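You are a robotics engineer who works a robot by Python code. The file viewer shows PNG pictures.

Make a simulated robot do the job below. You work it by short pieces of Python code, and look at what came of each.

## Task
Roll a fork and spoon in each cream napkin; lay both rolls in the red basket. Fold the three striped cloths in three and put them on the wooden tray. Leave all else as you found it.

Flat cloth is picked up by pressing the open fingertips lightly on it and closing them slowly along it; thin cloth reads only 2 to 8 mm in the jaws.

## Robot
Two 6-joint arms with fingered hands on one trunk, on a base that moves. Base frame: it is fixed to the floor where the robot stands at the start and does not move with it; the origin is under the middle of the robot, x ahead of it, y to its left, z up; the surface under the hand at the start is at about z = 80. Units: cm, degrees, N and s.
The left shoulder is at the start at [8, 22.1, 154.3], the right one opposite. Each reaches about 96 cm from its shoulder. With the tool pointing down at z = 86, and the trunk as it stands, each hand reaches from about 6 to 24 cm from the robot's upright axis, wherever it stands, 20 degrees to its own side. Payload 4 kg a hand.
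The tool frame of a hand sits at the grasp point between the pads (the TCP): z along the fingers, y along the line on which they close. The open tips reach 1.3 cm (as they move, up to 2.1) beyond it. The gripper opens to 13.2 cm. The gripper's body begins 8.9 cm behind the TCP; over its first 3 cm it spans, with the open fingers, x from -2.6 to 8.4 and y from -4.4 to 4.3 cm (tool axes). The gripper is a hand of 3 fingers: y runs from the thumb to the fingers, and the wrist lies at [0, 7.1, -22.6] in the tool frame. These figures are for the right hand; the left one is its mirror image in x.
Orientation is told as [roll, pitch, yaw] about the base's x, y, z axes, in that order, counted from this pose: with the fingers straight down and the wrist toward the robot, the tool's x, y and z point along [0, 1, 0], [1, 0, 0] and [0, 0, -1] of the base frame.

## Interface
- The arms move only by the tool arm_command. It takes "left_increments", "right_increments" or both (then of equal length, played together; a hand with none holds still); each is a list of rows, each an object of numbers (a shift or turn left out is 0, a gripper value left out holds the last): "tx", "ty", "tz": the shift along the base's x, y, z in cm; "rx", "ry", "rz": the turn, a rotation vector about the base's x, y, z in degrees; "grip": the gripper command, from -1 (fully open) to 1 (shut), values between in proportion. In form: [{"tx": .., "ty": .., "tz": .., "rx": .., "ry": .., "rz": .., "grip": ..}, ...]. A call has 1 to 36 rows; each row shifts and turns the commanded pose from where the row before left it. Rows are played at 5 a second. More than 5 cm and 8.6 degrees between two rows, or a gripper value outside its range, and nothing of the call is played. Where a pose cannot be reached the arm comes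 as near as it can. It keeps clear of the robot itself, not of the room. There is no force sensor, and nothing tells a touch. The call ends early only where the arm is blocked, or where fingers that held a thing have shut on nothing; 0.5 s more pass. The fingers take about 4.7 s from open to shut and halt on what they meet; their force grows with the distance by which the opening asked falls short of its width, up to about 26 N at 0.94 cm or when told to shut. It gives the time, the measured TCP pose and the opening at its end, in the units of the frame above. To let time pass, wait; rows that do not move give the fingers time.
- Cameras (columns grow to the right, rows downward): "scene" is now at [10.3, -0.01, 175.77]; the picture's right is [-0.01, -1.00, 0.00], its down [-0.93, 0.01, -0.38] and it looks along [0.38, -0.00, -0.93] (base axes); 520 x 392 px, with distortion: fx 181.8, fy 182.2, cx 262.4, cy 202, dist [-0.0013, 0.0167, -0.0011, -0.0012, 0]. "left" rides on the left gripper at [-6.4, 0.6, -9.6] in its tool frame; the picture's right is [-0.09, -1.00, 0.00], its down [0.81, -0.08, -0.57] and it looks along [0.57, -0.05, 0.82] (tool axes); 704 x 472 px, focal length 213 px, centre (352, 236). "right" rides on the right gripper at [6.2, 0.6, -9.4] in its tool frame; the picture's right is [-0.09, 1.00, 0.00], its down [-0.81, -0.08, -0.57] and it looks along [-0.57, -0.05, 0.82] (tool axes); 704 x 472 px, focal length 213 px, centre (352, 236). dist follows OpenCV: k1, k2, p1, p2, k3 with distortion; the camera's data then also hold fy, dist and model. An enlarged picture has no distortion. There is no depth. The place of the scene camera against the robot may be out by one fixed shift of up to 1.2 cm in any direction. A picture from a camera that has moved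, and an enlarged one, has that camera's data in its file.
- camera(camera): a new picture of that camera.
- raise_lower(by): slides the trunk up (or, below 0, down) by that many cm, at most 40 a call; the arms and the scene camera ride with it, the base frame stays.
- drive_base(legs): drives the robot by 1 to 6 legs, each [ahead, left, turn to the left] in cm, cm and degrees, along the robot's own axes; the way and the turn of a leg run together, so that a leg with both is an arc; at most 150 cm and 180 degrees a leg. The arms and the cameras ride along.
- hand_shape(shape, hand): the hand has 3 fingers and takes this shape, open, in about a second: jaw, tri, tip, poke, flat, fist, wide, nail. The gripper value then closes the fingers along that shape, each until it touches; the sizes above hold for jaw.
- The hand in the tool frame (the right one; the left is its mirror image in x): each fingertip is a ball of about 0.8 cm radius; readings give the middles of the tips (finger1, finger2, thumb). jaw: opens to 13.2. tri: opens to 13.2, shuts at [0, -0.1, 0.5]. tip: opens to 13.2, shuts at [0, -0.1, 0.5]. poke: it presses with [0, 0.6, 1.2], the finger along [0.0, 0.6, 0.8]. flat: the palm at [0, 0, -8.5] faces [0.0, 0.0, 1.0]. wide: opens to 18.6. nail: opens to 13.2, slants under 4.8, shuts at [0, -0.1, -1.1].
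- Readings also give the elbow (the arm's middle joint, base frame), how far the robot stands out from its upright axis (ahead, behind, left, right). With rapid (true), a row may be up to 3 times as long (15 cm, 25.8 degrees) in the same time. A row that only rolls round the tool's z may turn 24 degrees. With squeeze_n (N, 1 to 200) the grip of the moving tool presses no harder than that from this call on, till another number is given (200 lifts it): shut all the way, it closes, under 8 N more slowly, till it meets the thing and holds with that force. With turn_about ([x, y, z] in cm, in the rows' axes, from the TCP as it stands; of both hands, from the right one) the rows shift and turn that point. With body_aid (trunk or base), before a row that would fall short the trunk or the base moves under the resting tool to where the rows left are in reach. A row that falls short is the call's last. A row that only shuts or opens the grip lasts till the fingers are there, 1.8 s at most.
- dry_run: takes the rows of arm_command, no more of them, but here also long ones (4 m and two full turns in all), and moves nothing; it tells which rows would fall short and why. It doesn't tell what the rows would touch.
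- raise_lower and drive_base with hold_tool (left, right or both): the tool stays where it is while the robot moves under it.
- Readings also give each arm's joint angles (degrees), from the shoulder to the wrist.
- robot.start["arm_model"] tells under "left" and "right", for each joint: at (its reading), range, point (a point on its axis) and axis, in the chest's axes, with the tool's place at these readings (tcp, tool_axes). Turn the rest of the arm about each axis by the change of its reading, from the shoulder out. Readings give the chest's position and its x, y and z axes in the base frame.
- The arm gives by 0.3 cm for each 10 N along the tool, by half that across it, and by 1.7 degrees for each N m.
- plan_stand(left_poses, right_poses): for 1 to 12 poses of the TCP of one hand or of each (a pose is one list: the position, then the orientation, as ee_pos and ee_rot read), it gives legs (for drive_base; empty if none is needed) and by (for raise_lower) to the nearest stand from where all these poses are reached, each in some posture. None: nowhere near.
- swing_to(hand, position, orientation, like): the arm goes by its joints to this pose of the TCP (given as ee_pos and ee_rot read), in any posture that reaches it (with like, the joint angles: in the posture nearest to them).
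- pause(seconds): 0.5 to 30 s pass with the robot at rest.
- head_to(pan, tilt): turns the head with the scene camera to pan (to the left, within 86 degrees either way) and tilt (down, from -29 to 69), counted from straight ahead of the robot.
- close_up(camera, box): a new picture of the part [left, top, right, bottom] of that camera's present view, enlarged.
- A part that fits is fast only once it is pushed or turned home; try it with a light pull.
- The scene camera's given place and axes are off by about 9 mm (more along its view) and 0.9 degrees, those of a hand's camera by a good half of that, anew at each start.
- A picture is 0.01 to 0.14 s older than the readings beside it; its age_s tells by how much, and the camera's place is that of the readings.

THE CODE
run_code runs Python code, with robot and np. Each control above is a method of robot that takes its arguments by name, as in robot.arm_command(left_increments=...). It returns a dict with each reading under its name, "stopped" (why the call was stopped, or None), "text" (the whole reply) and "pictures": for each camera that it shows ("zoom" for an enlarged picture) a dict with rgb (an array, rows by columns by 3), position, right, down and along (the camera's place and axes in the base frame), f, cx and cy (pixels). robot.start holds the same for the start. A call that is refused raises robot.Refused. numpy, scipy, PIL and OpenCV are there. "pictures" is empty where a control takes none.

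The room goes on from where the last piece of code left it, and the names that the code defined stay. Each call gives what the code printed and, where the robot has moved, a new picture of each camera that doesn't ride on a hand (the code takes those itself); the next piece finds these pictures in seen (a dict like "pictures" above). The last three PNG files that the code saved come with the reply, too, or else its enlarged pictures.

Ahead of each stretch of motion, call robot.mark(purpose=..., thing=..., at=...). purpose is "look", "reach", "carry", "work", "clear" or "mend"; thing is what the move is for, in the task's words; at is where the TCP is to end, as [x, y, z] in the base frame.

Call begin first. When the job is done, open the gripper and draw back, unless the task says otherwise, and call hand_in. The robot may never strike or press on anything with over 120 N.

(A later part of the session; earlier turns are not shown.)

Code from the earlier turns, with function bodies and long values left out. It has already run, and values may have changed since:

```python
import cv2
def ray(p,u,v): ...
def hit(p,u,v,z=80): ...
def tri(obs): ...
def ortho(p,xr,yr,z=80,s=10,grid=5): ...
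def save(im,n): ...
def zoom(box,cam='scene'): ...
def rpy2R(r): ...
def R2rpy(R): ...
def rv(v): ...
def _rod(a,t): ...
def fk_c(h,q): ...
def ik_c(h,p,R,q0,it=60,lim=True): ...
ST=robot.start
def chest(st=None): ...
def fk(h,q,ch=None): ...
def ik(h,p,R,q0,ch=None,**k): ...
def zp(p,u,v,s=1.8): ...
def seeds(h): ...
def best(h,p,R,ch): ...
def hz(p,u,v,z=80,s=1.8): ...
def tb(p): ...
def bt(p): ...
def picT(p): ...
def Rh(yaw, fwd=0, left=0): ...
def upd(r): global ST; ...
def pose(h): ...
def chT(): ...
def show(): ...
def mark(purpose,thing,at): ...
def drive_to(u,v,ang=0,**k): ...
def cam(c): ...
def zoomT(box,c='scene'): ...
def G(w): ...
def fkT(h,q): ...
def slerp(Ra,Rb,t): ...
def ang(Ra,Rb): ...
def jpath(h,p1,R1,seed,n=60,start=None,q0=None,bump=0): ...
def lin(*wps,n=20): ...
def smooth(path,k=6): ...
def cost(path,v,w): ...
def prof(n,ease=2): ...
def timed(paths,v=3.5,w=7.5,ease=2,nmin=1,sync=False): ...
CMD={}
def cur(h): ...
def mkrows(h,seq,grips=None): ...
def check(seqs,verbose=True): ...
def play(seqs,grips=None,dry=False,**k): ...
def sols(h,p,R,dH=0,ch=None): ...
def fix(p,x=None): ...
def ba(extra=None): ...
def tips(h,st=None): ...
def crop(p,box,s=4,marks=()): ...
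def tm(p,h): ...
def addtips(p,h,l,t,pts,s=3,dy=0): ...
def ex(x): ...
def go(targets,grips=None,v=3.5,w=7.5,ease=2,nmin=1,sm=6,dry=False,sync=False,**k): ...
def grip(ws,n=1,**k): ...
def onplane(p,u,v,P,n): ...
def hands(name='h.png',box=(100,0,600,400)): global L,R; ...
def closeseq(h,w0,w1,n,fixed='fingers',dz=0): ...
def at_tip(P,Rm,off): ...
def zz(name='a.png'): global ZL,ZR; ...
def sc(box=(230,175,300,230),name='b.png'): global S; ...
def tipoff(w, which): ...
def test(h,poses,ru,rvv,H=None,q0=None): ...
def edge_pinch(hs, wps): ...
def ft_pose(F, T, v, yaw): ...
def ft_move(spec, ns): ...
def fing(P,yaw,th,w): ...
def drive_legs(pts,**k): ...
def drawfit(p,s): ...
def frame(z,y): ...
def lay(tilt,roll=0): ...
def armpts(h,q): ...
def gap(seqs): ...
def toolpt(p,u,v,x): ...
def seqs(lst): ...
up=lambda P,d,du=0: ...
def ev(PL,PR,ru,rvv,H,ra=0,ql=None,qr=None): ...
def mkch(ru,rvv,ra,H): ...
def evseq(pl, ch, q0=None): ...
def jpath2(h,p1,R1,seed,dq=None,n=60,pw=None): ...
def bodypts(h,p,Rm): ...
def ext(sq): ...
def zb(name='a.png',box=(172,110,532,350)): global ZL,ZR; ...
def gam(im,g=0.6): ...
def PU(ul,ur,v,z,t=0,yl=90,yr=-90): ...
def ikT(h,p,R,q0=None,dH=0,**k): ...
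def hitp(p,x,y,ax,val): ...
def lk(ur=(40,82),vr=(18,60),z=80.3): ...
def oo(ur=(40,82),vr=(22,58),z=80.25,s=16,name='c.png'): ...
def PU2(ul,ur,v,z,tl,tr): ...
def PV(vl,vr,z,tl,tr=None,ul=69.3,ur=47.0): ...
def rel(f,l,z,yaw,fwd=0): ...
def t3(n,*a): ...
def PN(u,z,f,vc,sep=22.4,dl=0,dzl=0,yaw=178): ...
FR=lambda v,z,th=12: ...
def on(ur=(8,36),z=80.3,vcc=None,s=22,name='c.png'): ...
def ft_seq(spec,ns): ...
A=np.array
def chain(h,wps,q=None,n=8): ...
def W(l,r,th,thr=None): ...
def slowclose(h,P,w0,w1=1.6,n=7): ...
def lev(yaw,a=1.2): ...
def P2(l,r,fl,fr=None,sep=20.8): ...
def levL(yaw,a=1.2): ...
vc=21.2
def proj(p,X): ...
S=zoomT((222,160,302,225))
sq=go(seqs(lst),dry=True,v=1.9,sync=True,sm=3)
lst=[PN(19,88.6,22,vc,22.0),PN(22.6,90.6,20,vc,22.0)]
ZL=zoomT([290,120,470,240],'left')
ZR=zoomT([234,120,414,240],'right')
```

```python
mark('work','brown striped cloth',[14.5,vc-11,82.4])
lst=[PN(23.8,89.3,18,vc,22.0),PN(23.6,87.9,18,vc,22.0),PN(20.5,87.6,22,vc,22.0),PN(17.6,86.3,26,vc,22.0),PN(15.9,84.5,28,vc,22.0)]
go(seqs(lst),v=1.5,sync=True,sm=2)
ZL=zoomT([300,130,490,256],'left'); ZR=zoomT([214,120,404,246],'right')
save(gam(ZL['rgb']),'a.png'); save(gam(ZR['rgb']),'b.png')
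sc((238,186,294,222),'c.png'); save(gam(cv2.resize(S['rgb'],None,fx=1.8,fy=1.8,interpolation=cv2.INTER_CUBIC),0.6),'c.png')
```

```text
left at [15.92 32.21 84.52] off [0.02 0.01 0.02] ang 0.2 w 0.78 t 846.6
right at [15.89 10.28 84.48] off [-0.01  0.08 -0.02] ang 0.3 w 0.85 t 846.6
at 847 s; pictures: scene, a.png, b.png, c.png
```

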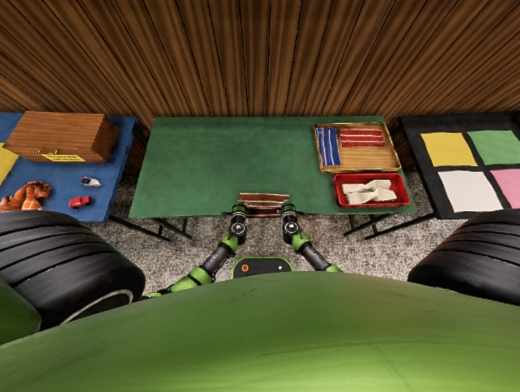

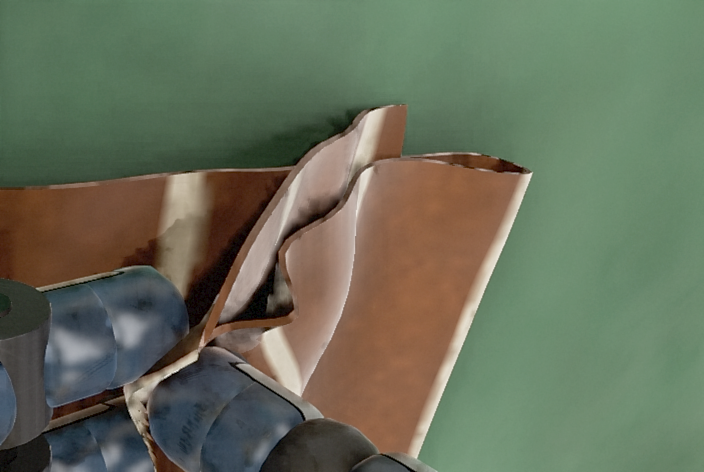

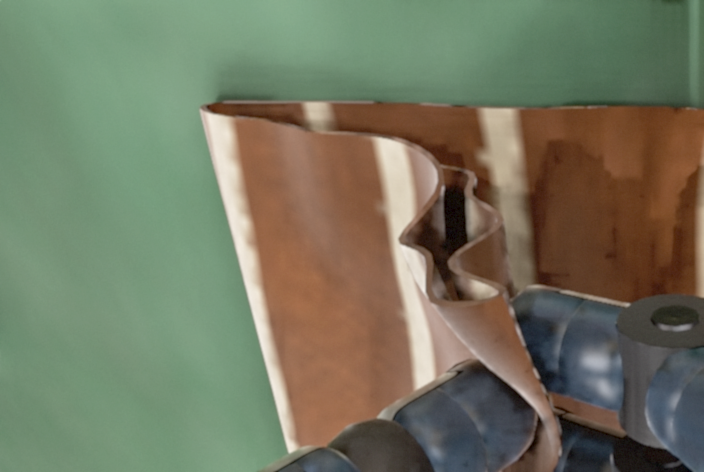

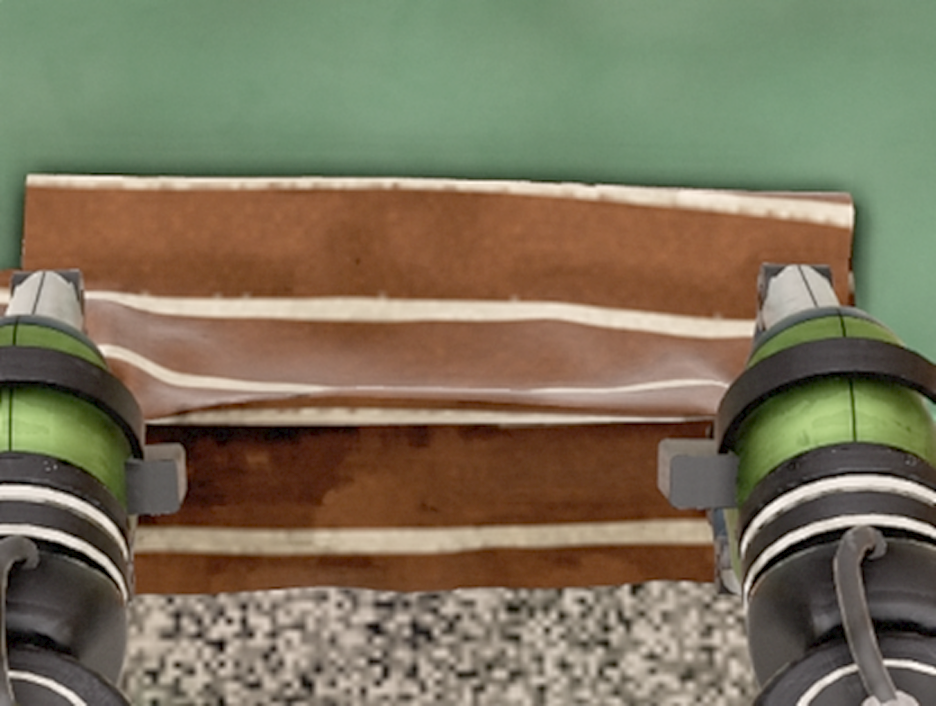

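```python
go(seqs([PN(14.4,82.4,28,vc,22.0,dl=-0.5)]),v=1.2)
print(tips('left'),tips('right'))
ZL=zoomT([230,110,490,285],'left'); ZR=zoomT([214,110,474,285],'right')
save(np.vstack([gam(ZL['rgb']),gam(ZR['rgb'])]),'a.png')
sc((238,186,294,222),'c.png'); save(gam(cv2.resize(S['rgb'],None,fx=1.8,fy=1.8,interpolation=cv2.INTER_CUBIC),0.6),'c.png')
```

```text
left at [13.92 32.17 82.39] off [ 0.02 -0.03 -0.01] ang 0.2 w 0.78 t 848.0
right at [14.41 10.27 82.43] off [0.01 0.07 0.03] ang 0.3 w 0.85 t 848.0
[[13.33649276 33.39446581 81.71258959]
 [13.46993645 30.95677532 81.6965314 ]
 [14.29750207 32.22232507 82.68137604]] [[13.83917516  9.18399875 81.73546102]
 [13.92661571 11.42093713 81.84573731]
 [14.5827302  10.2694811  82.66699414]]
at 848 s; pictures: scene, a.png, c.png
```

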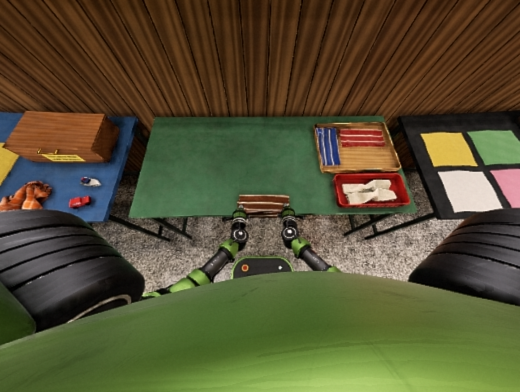

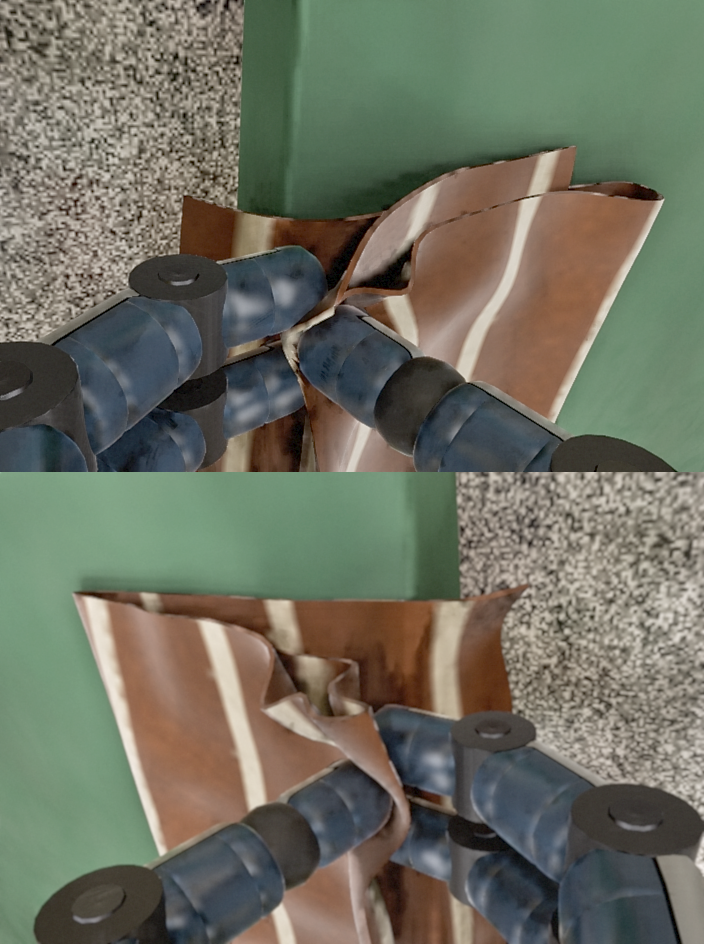

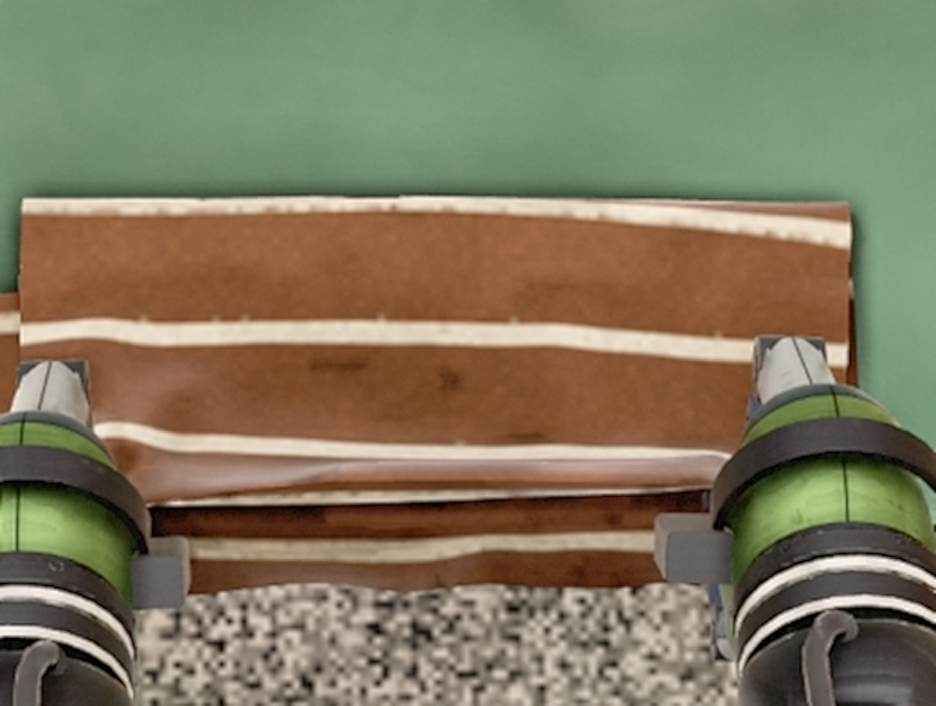

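```python
mark('reach','brown striped cloth',[13.2,vc-11.3,80.6])
WL=[((13.4,81.7),(14.6,82.75)),((10.4,81.2),(15.3,83.3))]
WR=[((13.9,81.75),(15.0,82.75)),((10.6,81.2),(15.5,83.3))]
seq,ws=ft_seq({'left':(32.2,-179,WL),'right':(10.2,179,WR)},[5]); print(check(seq), ws)
print([ (np.round(s[0],1)) for s in seq['left']], ang(seq['left'][0][1],cur('left')[1]))
```

```text
left n 5 err 0.00 margin 44.1 jump 9.0 [-35. -22.   0.  89. -74. -33. -89.] zmin 82.6
right n 5 err 0.01 margin 44.7 jump 9.7 [-35. -21.   0.  88. -74. -32. -90.] zmin 82.6
True {'left': [np.float64(0.613266089320468), np.float64(1.3566812067992966), np.float64(2.1103543142337795), np.float64(2.8692121859243924), np.float64(3.631041174104734)], 'right': [np.float64(0.5244100341438747), np.float64(1.289648808806812), np.float64(2.065634076752545), np.float64(2.8468670532576574), np.float64(3.631041174104734)]}
[array([13.5, 32.2, 82.6]), array([13.3, 32.2, 82.6]), array([13.1, 32.2, 82.6]), array([12.9, 32.2, 82.7]), array([12.7, 32.2, 82.7])] 3.0456269298981895
at 848 s; pictures: none, as the robot has not moved
```

```python
for h in ws: ws[h]=[max(1.5,w) for w in ws[h]]
play(seq,ws)
ZL=zoomT([230,110,490,285],'left'); ZR=zoomT([214,110,474,285],'right')
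save(np.vstack([gam(ZL['rgb']),gam(ZR['rgb'])]),'a.png')
sc((234,186,298,226),'c.png'); save(gam(cv2.resize(S['rgb'],None,fx=1.8,fy=1.8,interpolation=cv2.INTER_CUBIC),0.6),'c.png')
print(tips('left'),tips('right'))
```

```text
left at [12.72 32.16 82.69] off [0.03 0.   0.03] ang 0.2 w 3.61 t 849.7
right at [12.86 10.27 82.64] off [-0.02  0.02 -0.02] ang 0.1 w 3.56 t 849.7
[[10.48815111 33.26811265 81.26482517]
 [10.56815402 30.88848646 81.16543334]
 [15.36519878 32.1906706  83.37151088]] [[10.68798256  9.16886266 81.13756091]
 [10.65463059 11.59996529 81.13229902]
 [15.51002304 10.21682265 83.2990894 ]]
at 850 s; pictures: scene, a.png, c.png
```

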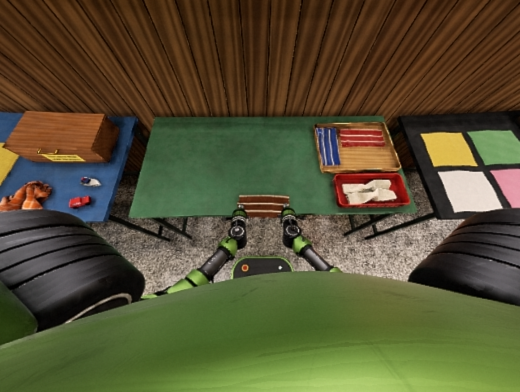

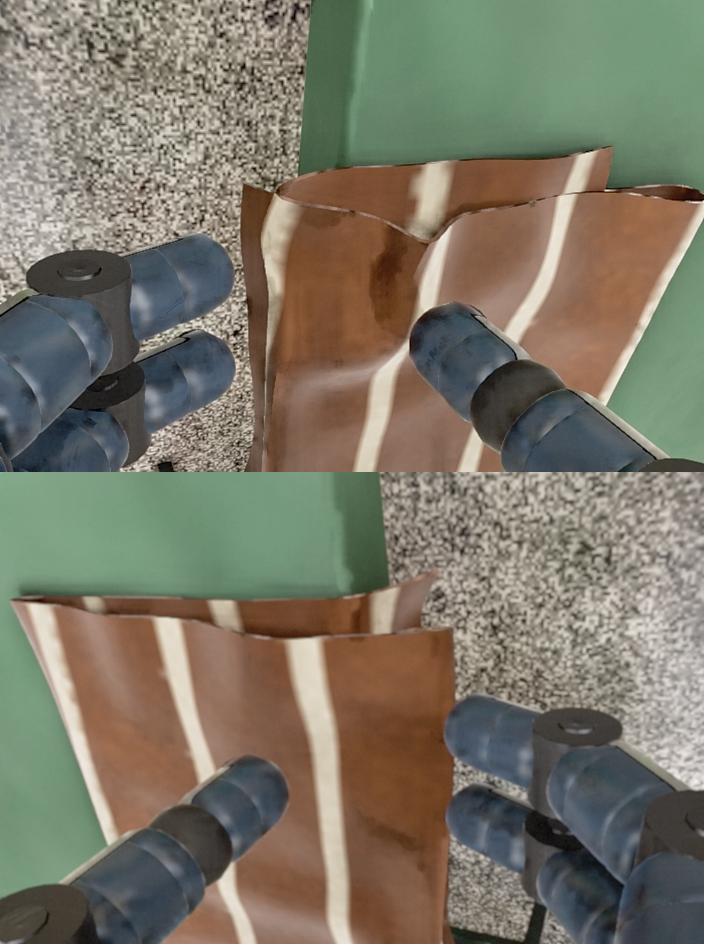

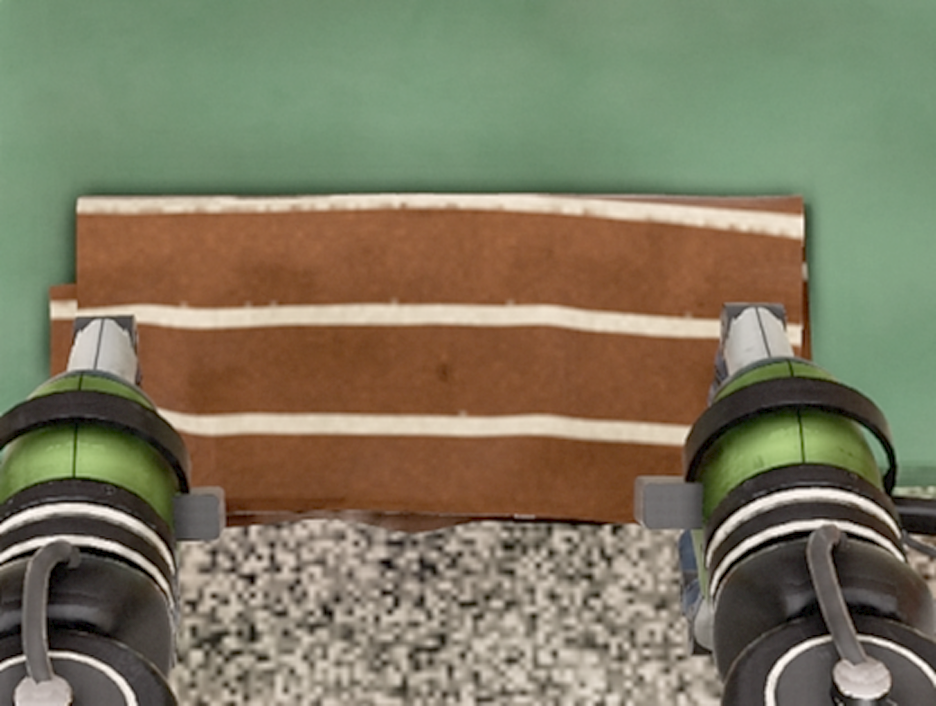

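```python
Wf=[((10.45,81.2),(15.4,83.3)),((9.6,79.0),(15.8,82.9)),((10.7,77.3),(16.5,82.6)),((12.35,77.6),(16.4,82.2)),((12.45,79.2),(15.0,81.9))]
seq,ws=ft_seq({'left':(31.5,-179,Wf),'right':(10.1,179,Wf)},[4,3,3,4])
# ease the sideways shift of the left hand
for i in range(3): seq['left'][i]=(seq['left'][i][0]+A([0,0.7*(2-i)/3,0]),seq['left'][i][1])
print(check(seq), np.round(ws['left'],1))
play(seq,ws)
ZL=zoomT([230,110,490,285],'left'); ZR=zoomT([214,110,474,285],'right')
save(np.vstack([gam(ZL['rgb']),gam(ZR['rgb'])]),'a.png')
print(tips('left'),tips('right'))
```

```text
left n 14 err 0.02 margin 43.8 jump 7.5 [ -48.  -17.    0.   65. -116.  -57.  -42.] zmin 80.2
right n 14 err 0.02 margin 41.1 jump 8.1 [ -46.  -17.    0.   66. -119.  -55.  -40.] zmin 80.2
True [4.1 4.6 5.1 5.6 5.8 6.  6.2 5.6 5.  4.4 3.8 3.2 2.6 2. ]
left at [13.43 31.48 80.9 ] off [0.02 0.01 0.05] ang 0.1 w 1.29 t 853.0
right at [13.39 10.21 80.89] off [-0.03  0.07  0.04] ang 0.2 w 2.05 t 853.0
[[12.90586125 32.6478043  79.64772398]
 [12.91075211 30.21993696 79.81753645]
 [14.30181304 31.56092301 81.52902875]] [[12.42447965  9.07582015 79.28665032]
 [12.47324836 11.47519229 79.32033963]
 [15.0210681  10.1672066  81.90544852]]
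at 853 s; pictures: scene, a.png
```

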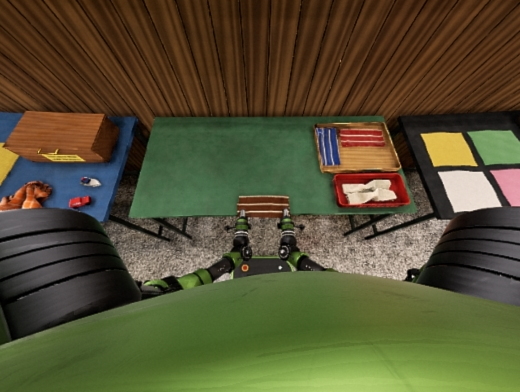

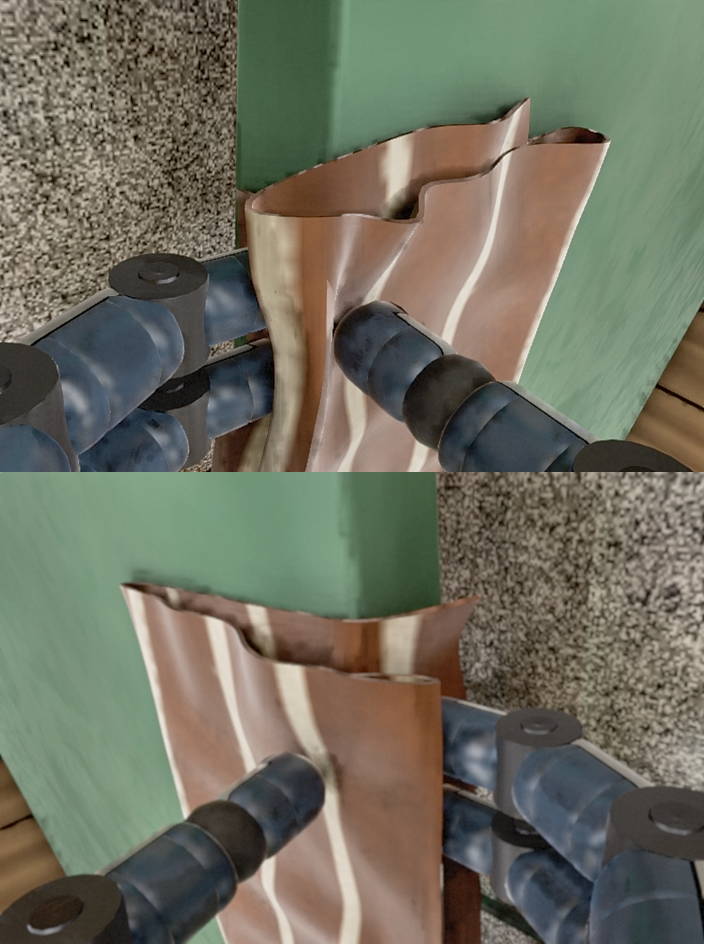

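```python
ZL=zoomT([270,160,400,330],'left'); ZR=zoomT([320,140,450,310],'right')
save(gam(ZL['rgb'],0.5),'a.png'); save(gam(ZR['rgb'],0.5),'b.png')
sc((234,186,298,226),'c.png'); save(gam(cv2.resize(S['rgb'],None,fx=1.8,fy=1.8,interpolation=cv2.INTER_CUBIC),0.6),'c.png')
print(ST['left_gripper_width'])
```

```text
1.29
at 854 s; pictures: a.png, b.png, c.png
```

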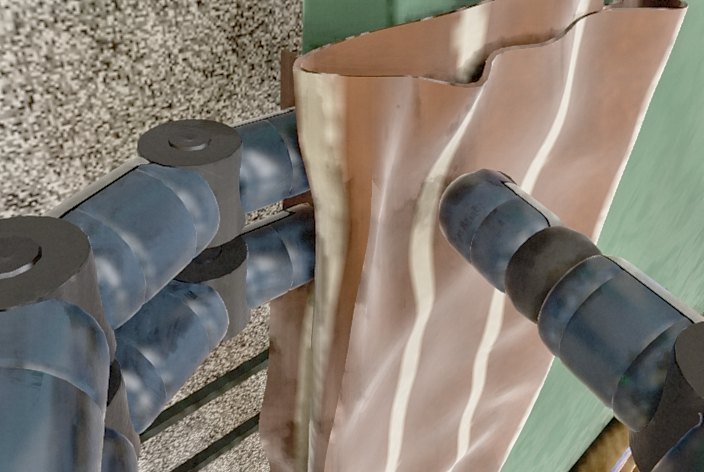

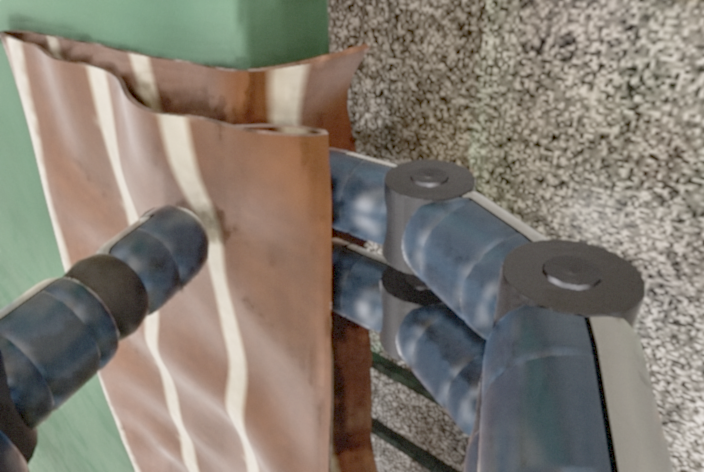

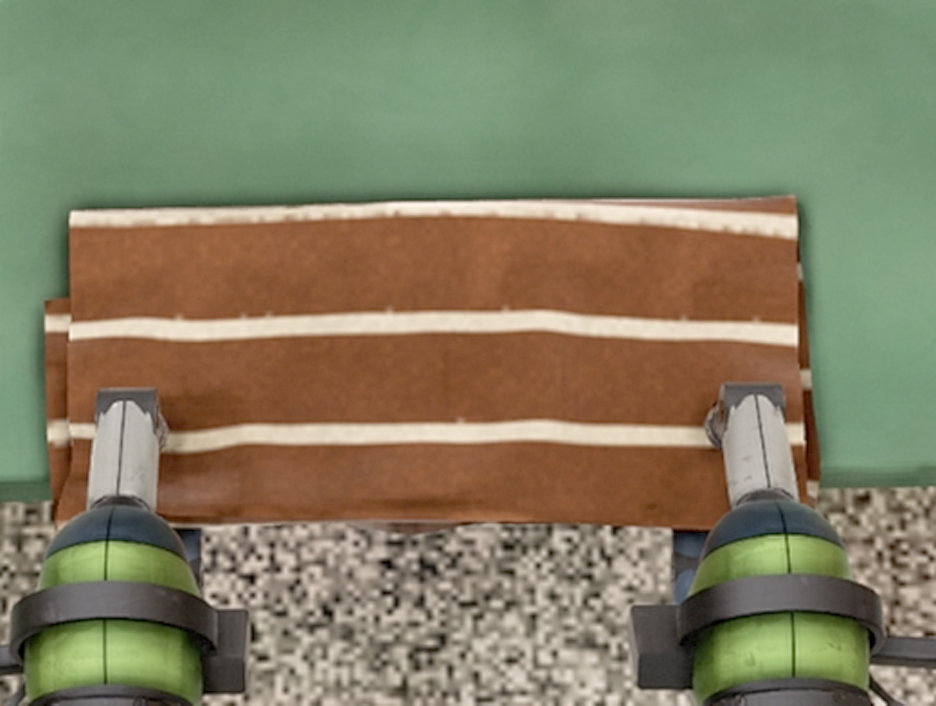

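```python
mark('mend','brown striped cloth',[13.2,10.1,80.6])
Wf=[((12.45,79.2),(15.0,81.9)),((10.9,78.1),(15.6,82.7)),((10.9,76.1),(16.8,82.6))]
seq,ws=ft_seq({'left':(31.5,-179,Wf),'right':(10.1,179,Wf)},[2,3]); print(check(seq), np.round(ws['left'],1))
play(seq,ws)
ZL=zoomT([250,130,420,350],'left'); ZR=zoomT([284,130,454,350],'right')
save(gam(ZL['rgb'],0.5),'a.png'); save(gam(ZR['rgb'],0.5),'b.png')
sc((234,186,298,226),'c.png'); save(gam(cv2.resize(S['rgb'],None,fx=1.8,fy=1.8,interpolation=cv2.INTER_CUBIC),0.6),'c.png')
print(tips('left'),tips('right'))
```

```text
left n 5 err 0.02 margin 44.9 jump 3.0 [ -49.  -14.    0.   58. -119.  -61.  -37.] zmin 79.6
right n 5 err 0.01 margin 42.3 jump 3.0 [ -47.  -15.    0.   59. -122.  -59.  -36.] zmin 79.6
True [3.4 4.9 5.6 6.3 7.1]
left at [13.53 31.48 79.68] off [-0.    0.06  0.04] ang 0.2 w 7.06 t 855.8
right at [13.51 10.27 79.66] off [-0.02  0.09  0.02] ang 0.3 w 7.06 t 855.8
[[10.91809787 32.63649491 76.15501376]
 [10.97455499 30.17706495 76.1798507 ]
 [16.78837794 31.57143846 82.61914299]] [[10.96368791  9.11656099 76.15195036]
 [11.04061298 11.50557077 76.20500523]
 [16.78687074 10.21303981 82.61040806]]
at 856 s; pictures: scene, a.png, b.png, c.png
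```

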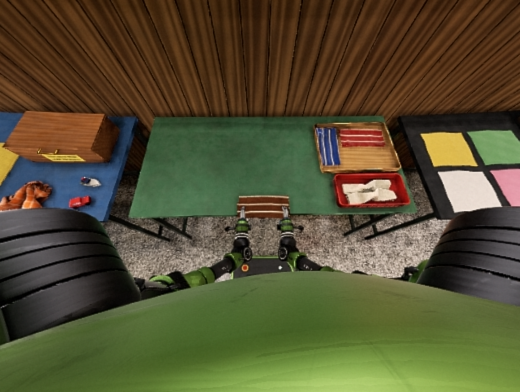

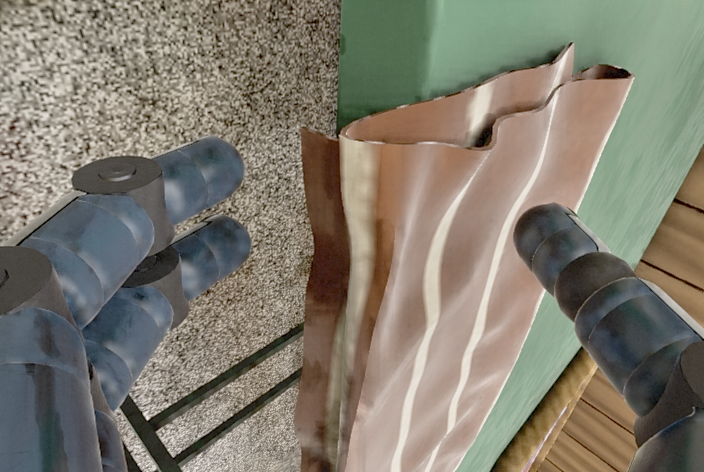

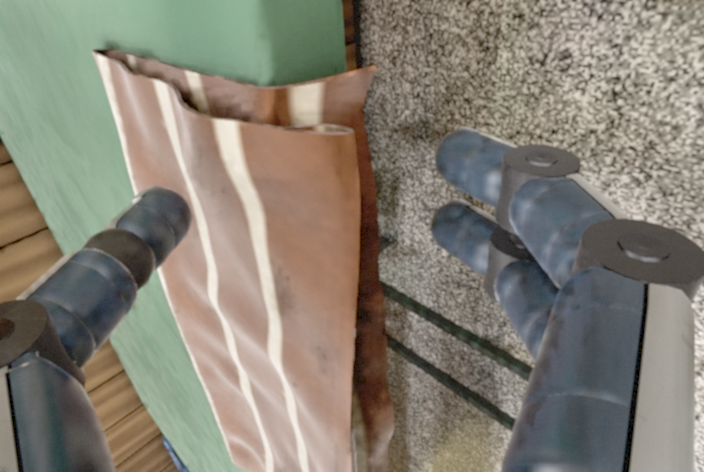

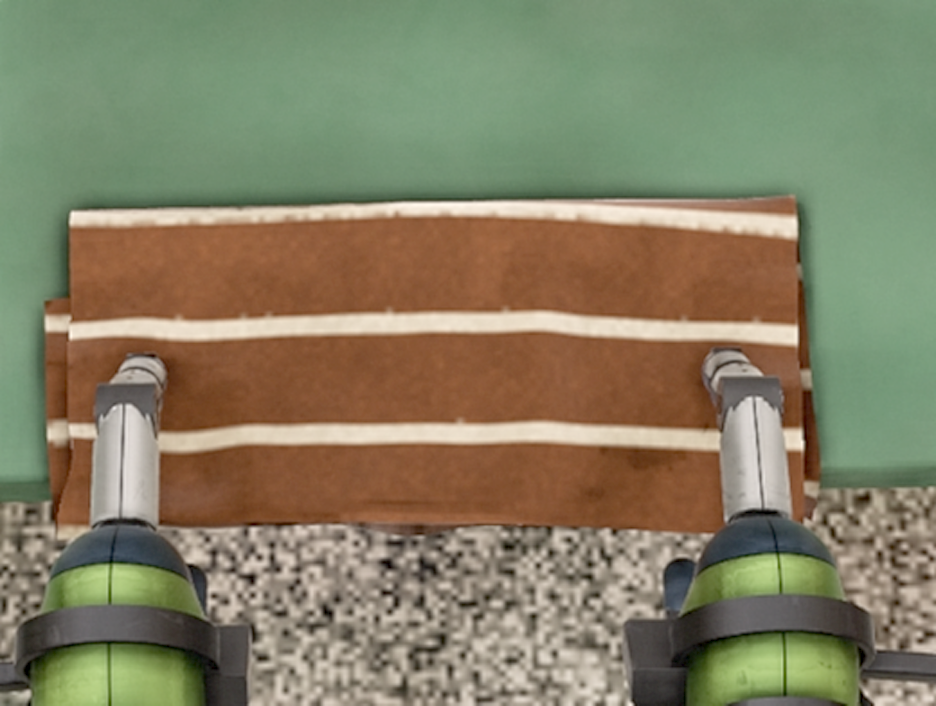

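```python
fL=fix(ZL); fR=fix(ZR)
for v in (33.3,33.8,34.3): print('L corner',np.round(hitp(fL,302,127,1,v),1),'crease',np.round(hitp(fL,341,135,1,v),1))
for v in (6.3,6.8,7.3): print('R corner',np.round(hitp(fR,375,66,1,v),1),'crease',np.round(hitp(fR,353,129,1,v+0.5),1))
print('table lower edge',np.round(hit(fL,340,60,78),2),np.round(hit(fR,345,30,78),2),'upper',np.round(hit(fL,432,50,80.1),2),np.round(hit(fR,265,40,80.1),2))
# edge points nearer the fingers, assuming z
for z in (77.5,78,78.5): print(z,np.round(hit(fL,313,250,z),1),np.round(hit(fL,305,330,z),1),np.round(hit(fR,372,150,z),1),np.round(hit(fR,380,260,z),1))
print(fL['position'],fR['position'])
```

```text
L corner [13.1 33.3 76.9] crease [13.6 33.3 77.8]
L corner [12.4 33.8 77.8] crease [12.8 33.8 78.6]
L corner [11.7 34.3 78.7] crease [12.1 34.3 79.4]
R corner [12.1  6.3 78.4] crease [10.9  6.8 80.5]
R corner [13.3  6.8 77.1] crease [11.7  7.3 79.6]
R corner [14.4  7.3 75.8] crease [12.5  7.8 78.8]
table lower edge [13.26 35.29 78.  ] [13.44  5.72 78.  ] upper [13.78 35.99 80.1 ] [13.9   5.52 80.1 ]
77.5 [13.  29.6 77.5] [12.8 26.3 77.5] [13.1  9.1 77.5] [12.9 13.1 77.5]
78 [12.6 30.1 78. ] [12.4 27.  78. ] [12.7  8.7 78. ] [12.5 12.5 78. ]
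78.5 [12.2 30.7 78.5] [11.9 27.8 78.5] [12.2  8.4 78.5] [12.  12.  78.5]
[ 5.97900081 38.2464071  85.71923304] [ 4.95414093  3.16396122 86.43441077]
at 856 s; pictures: none, as the robot has not moved
```

```python
Wf=[((10.9,76.1),(16.8,82.6)),((13.45,76.2),(18.8,82.6)),((13.0,77.05),(17.8,82.4)),((12.55,77.8),(16.6,82.2)),((12.45,78.6),(15.8,82.1))]
seq,ws=ft_seq({'left':(31.5,-179,Wf),'right':(10.1,179,Wf)},[3,2,2,2]); print(check(seq), np.round(ws['left'],1))
play(seq,ws)
ZL=zoomT([250,130,420,350],'left'); ZR=zoomT([284,130,454,350],'right')
save(gam(ZL['rgb'],0.5),'a.png'); save(gam(ZR['rgb'],0.5),'b.png')
print(tips('left'),tips('right'))
```

```text
left n 9 err 0.02 margin 38.1 jump 2.7 [ -47.  -16.    0.   64. -117.  -56.  -41.] zmin 79.7
right n 9 err 0.02 margin 35.6 jump 3.3 [ -45.  -17.    0.   65. -120.  -55.  -40.] zmin 79.7
True [6.9 6.8 6.6 6.1 5.5 4.9 4.3 3.7 3.1]
left at [13.85 31.46 80.61] off [ 0.04  0.   -0.05] ang 0.1 w 3.22 t 858.2
right at [13.81 10.17 80.66] off [-0.01  0.02  0.  ] ang 0.2 w 3.13 t 858.2
[[12.5378706  32.60712827 78.51869956]
 [12.48653679 30.23716755 78.58834904]
 [15.8694042  31.57653379 82.05859487]] [[12.42229971  9.0108888  78.58813067]
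 [12.52609696 11.37970164 78.61898251]
 [15.64254458 10.16176748 82.03788446]]
at 858 s; pictures: scene, a.png, b.png
```

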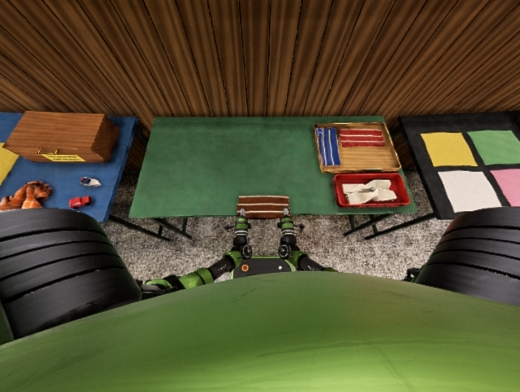

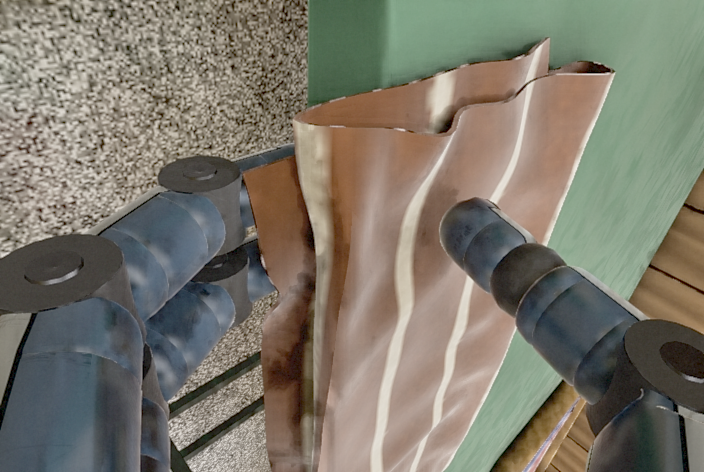

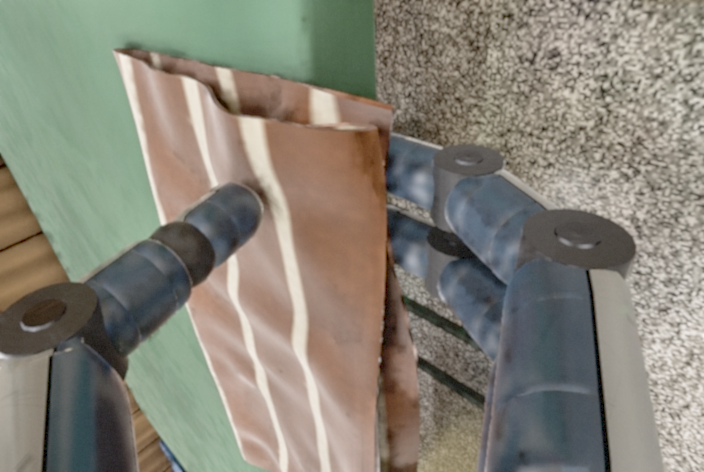

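```python
Wf=[((12.45,78.6),(15.8,82.1)),((12.45,79.3),(14.9,81.85)),((12.5,79.85),(13.7,81.4))]
seq,ws=ft_seq({'left':(31.4,-179,Wf),'right':(10.1,179,Wf)},[2,3]); print(check(seq), np.round(ws['left'],1))
for h in ws: ws[h]=[w if w>1.25 else 0 for w in ws[h]]
play(seq,ws)
grip({'left':0,'right':0},2)
ZL=zoomT([250,130,420,350],'left'); ZR=zoomT([284,130,454,350],'right')
save(gam(ZL['rgb'],0.5),'a.png'); save(gam(ZR['rgb'],0.5),'b.png')
print(tips('left'),tips('right')); show()
```

```text
left n 5 err 0.02 margin 46.1 jump 4.2 [ -53.  -15.    0.   60. -118.  -66.  -37.] zmin 80.8
right n 5 err 0.02 margin 43.3 jump 4.3 [ -50.  -16.    0.   60. -121.  -64.  -36.] zmin 80.8
True [2.5 1.8 1.3 0.8 0.3]
left at [12.85 31.43 80.85] off [ 0.08  0.05 -0.05] ang 0.2 w 0.0 t 859.9
right at [12.8  10.19 80.97] off [0.03 0.07 0.07] ang 0.2 w 0.0 t 859.9
left at [12.86 31.39 80.94] off [0.1  0.   0.04] ang 0.2 w 0.0 t 860.5
right at [12.8  10.2  80.99] off [0.03 0.08 0.09] ang 0.2 w 0.0 t 860.5
[[12.91686198 32.61235568 80.08757958]
 [12.98633215 30.18338664 80.13211343]
 [13.84992489 31.44437825 81.39667175]] [[12.81082109  9.03749233 80.09887031]
 [12.92774077 11.45516338 80.21968635]
 [13.83656609 10.18119817 81.46678265]]
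left [12.86 31.39 80.94] [   1.5   50.5 -178.2] w 0.0 jaw q [-53.3, -15.5, 0.0, 59.9, -117.5, -66.3, -37.4]
right [12.8  10.2  80.99] [ -1.   50.5 178.6] w 0.0 jaw q [-51.4, -16.2, 0.0, 60.6, -119.8, -64.7, -36.8]
robot [-26.38  21.41] -0.3 H 154.05 t 860.5
at 861 s; pictures: scene, a.png, b.png
```

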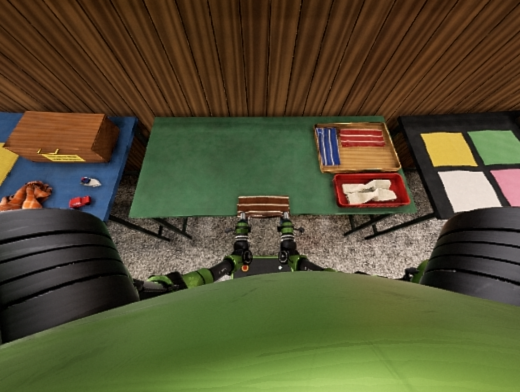

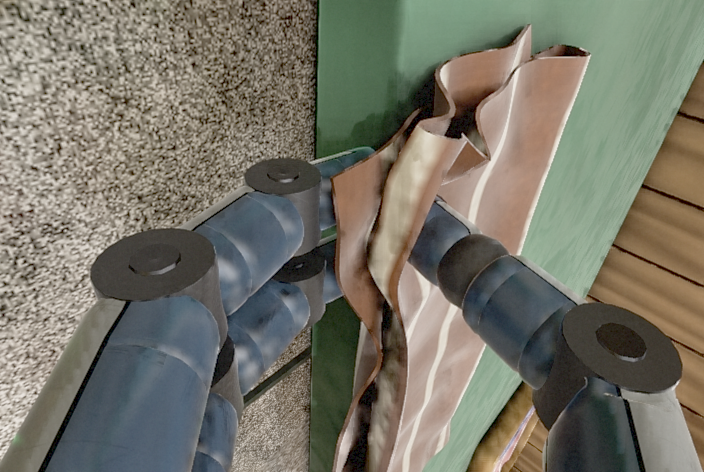

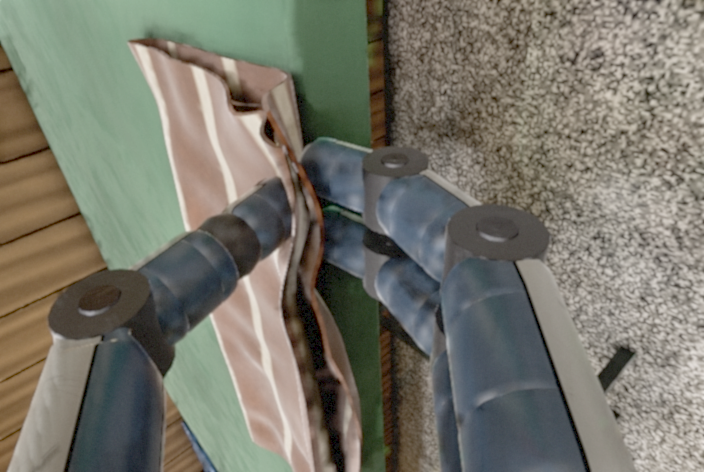

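```python
print(ST['left_fingertips'],ST['right_fingertips'])
vc=20.75
mark('carry','brown striped cloth',[36,vc-10.6,100])
lst=[PN(13.1,82.6,43,vc,21.3,yaw=179),PN(17.5,89,31,vc,21.4,yaw=179),PN(22,94,26,vc,21.5,yaw=179)]
go(seqs(lst),v=1.8,w=5,sync=True)
ZL=zoomT([230,110,490,330],'left'); ZR=zoomT([214,110,474,330],'right')
save(gam(ZL['rgb'],0.6),'a.png'); save(gam(ZR['rgb'],0.6),'b.png')
sc((230,170,302,222),'c.png'); print(ST['left_fingertips'],ST['right_fingertips'])
```

```text
[[-1.24, 0.6, 0.58], [1.19, 0.57, 0.61], [-0.04, -0.98, 0.47]] [[1.17, 0.66, 0.58], [-1.25, 0.53, 0.59], [0.0, -1.03, 0.5]]
left at [22.15 31.48 93.97] off [ 0.15 -0.02 -0.03] ang 0.3 w 0.0 t 863.4
right at [22.05 10.1  94.05] off [0.05 0.1  0.05] ang 0.2 w 0.0 t 863.4
[[-1.24, 0.6, 0.58], [1.19, 0.57, 0.61], [0.0, -0.96, 0.36]] [[1.17, 0.66, 0.58], [-1.17, 0.61, 0.68], [-0.02, -0.9, 0.49]]
at 864 s; pictures: scene, a.png, b.png, c.png
```

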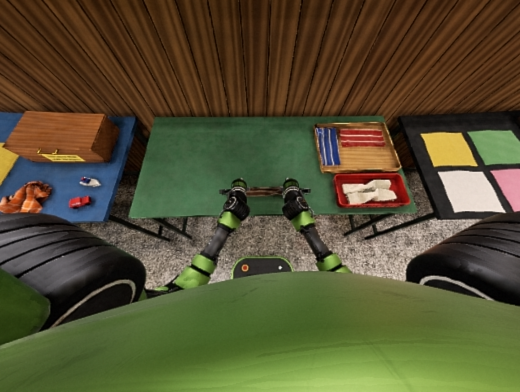

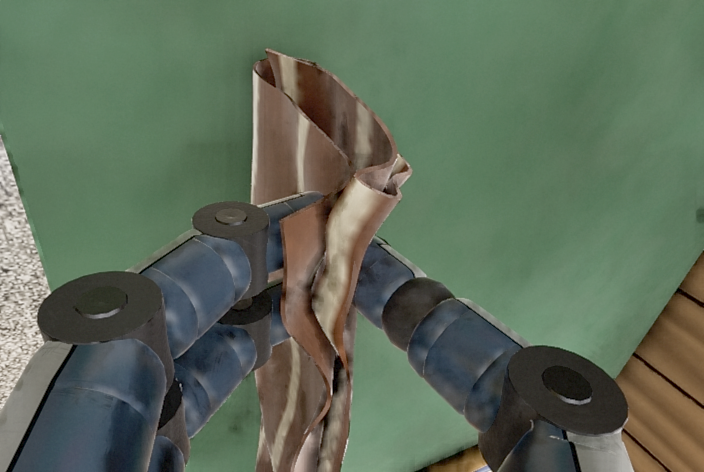

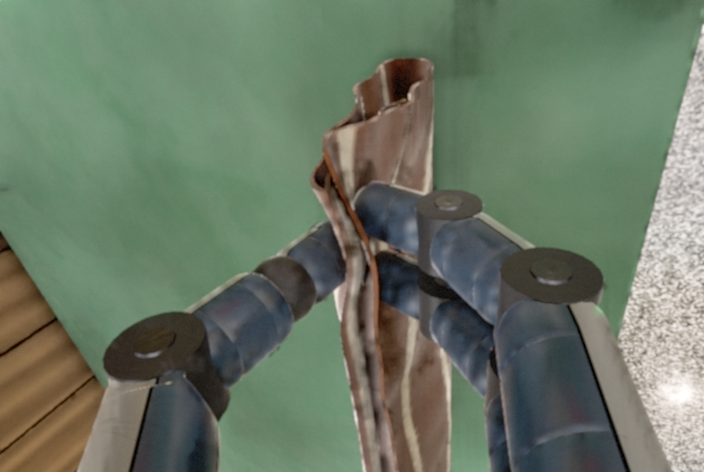

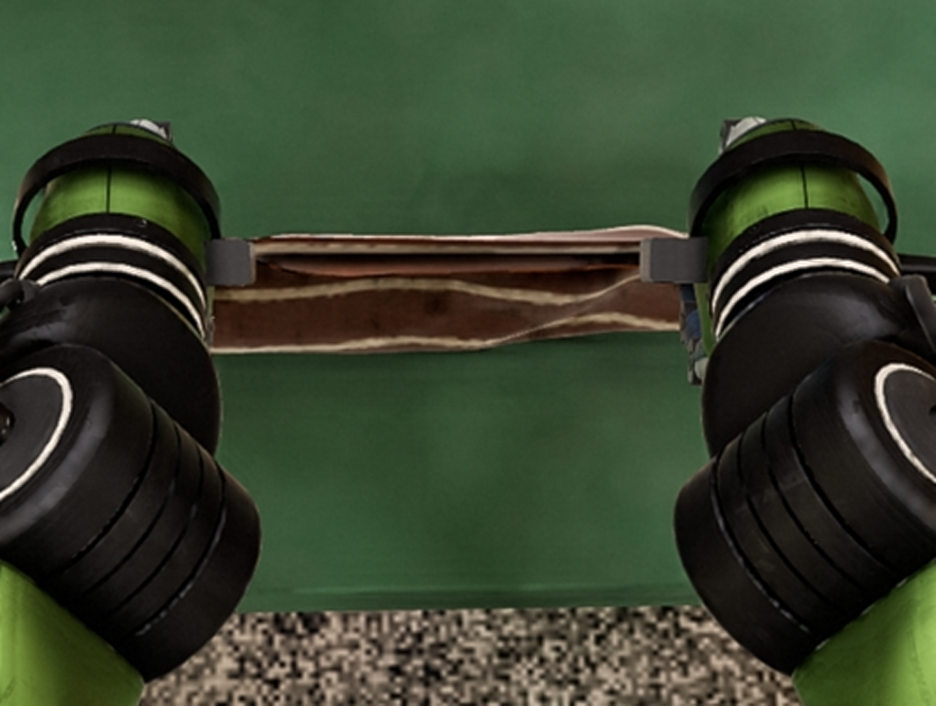

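```python
mark('carry','brown striped cloth',[56,-53.7,95])
go(seqs([PN(27.5,97.5,23,vc,21.5,yaw=179),PN(36,100,22,vc,21.5,yaw=179)]),v=2.4,sync=True)
r=drive_to(-13.3,-42.5); CMD.clear(); print(r['text'][:80]); show()
sc((215,130,315,215),'a.png'); zb('b.png',(112,40,592,360))
```

```text
left at [36.12 31.46 99.97] off [ 0.12 -0.04 -0.03] ang 0.4 w 0.0 t 866.3
right at [ 36.09  10.09 100.05] off [0.09 0.09 0.05] ang 0.3 w 0.0 t 866.3
t: 870.1
left_ee_pos: [33.33, -46.91, 99.99]
left_ee_rot: [0.5, 22.2, 158.7]
lef
left [ 48.85 -30.41  99.99] [   0.5   22.2 -178.6] w 0.0 jaw q [-16.7, 3.6, 0.0, 95.1, -24.6, -40.3, -151.8]
right [ 48.96 -51.8  100.09] [ -0.5  21.8 179.5] w 0.0 jaw q [-16.1, 3.8, 0.0, 95.2, -22.3, -40.2, -154.3]
robot [-13.33 -41.17] -0.1 H 154.05 t 870.1
at 870 s; pictures: scene, a.png, b.png
```

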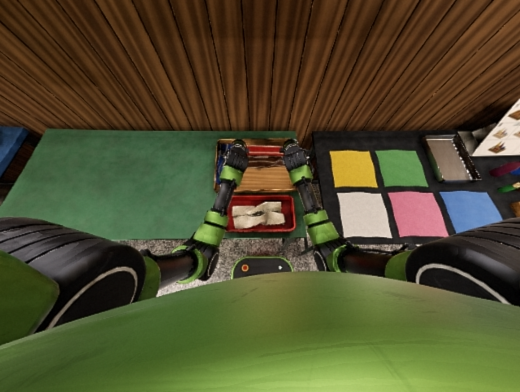

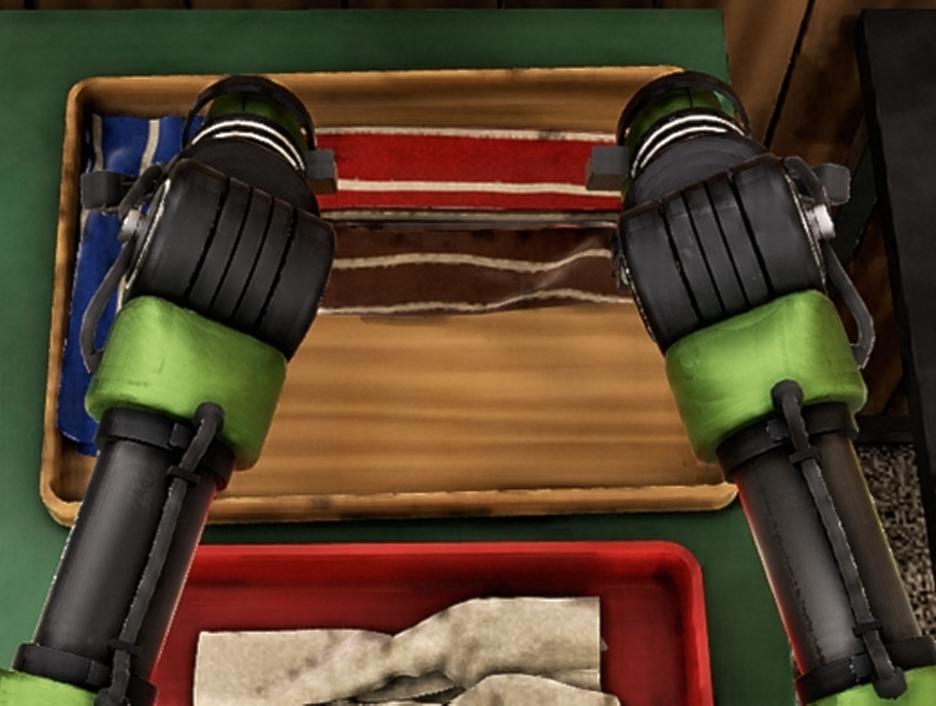

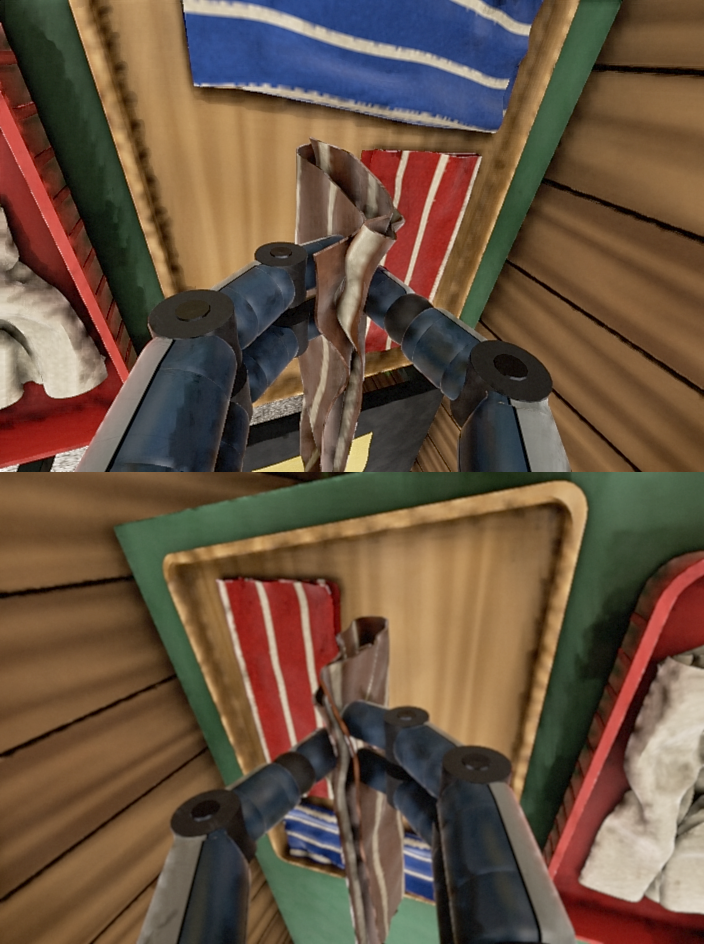

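```python
fL=fix(ZL); fR=fix(ZR); fS=fix(S)
print('red near-left',np.round(hit(fL,363,151,81.2),1),'far-left',np.round(hit(fL,482,155,81.2),1))
print('red near-right',np.round(hit(fR,338,582-472,81.2),1),'far-right',np.round(hit(fR,218,580-472,81.2),1))
print('blue',np.round(hit(fL,193,86,81),1),np.round(hit(fL,350,112,81),1),np.round(hit(fL,497,132,81),1))
print('tray floor near',np.round(hit(*zp(fS,450,490),83),1),np.round(hit(*zp(fS,450,515),83),1),np.round(hit(fR,545,620-472,80.7),1),np.round(hit(fL,150,200,80.7),1))
print('tray right',np.round(hit(fR,420,530-472,80.7),1),np.round(hit(fR,420,515-472,83),1))
for z in (88,89,90): print('fold',z,np.round(hit(fL,298,148,z),1),np.round(hit(fR,385,618-472,z),1),np.round(hit(*zp(fS,470,312),z),1))
vc=-42.7
lst=[PN(56.6,95.5,20,vc,21.5,yaw=179),PN(56.6,91.8,20,vc,21.5,yaw=179),PN(52.5,89.3,21,vc,21.5,yaw=179),PN(47.6,85,22,vc,21.5,yaw=179),PN(46,83.1,24,vc,21.5,yaw=179)]
sq=go(seqs(lst),dry=True,v=1.8,sync=True); print(gap(sq))
```

```text
red near-left [ 57.6 -29.5  81.2] far-left [ 71.6 -29.4  81.2]
red near-right [ 57.4 -56.   81.2] far-right [ 70.8 -56.8  81.2]
blue [ 44.2 -25.9  81. ] [ 56.  -26.6  81. ] [ 72.8 -27.1  81. ]
tray floor near [ 40.6 -40.8  83. ] [ 38.8 -40.8  83. ] [ 40.7 -52.5  80.7] [ 39.9 -33.9  80.7]
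tray right [ 50.4 -59.   80.7] [ 50.  -59.8  83. ]
fold 88 [ 49.8 -28.1  88. ] [ 51.1 -54.4  88. ] [ 51.2 -42.2  88. ]
fold 89 [ 49.6 -27.8  89. ] [ 50.8 -54.6  89. ] [ 50.6 -42.2  89. ]
fold 90 [ 49.3 -27.6  90. ] [ 50.4 -54.8  90. ] [ 49.9 -42.1  90. ]
left n 17 err 0.02 margin 20.2 jump 8.2 [-20.   6.   0.  62. -74. -19. -97.] zmin 83.1
right n 17 err 0.02 margin 17.0 jump 9.7 [ -15.    5.    0.   64.  -70.  -15. -102.] zmin 83.1
21.3
at 870 s; pictures: none, as the robot has not moved
```

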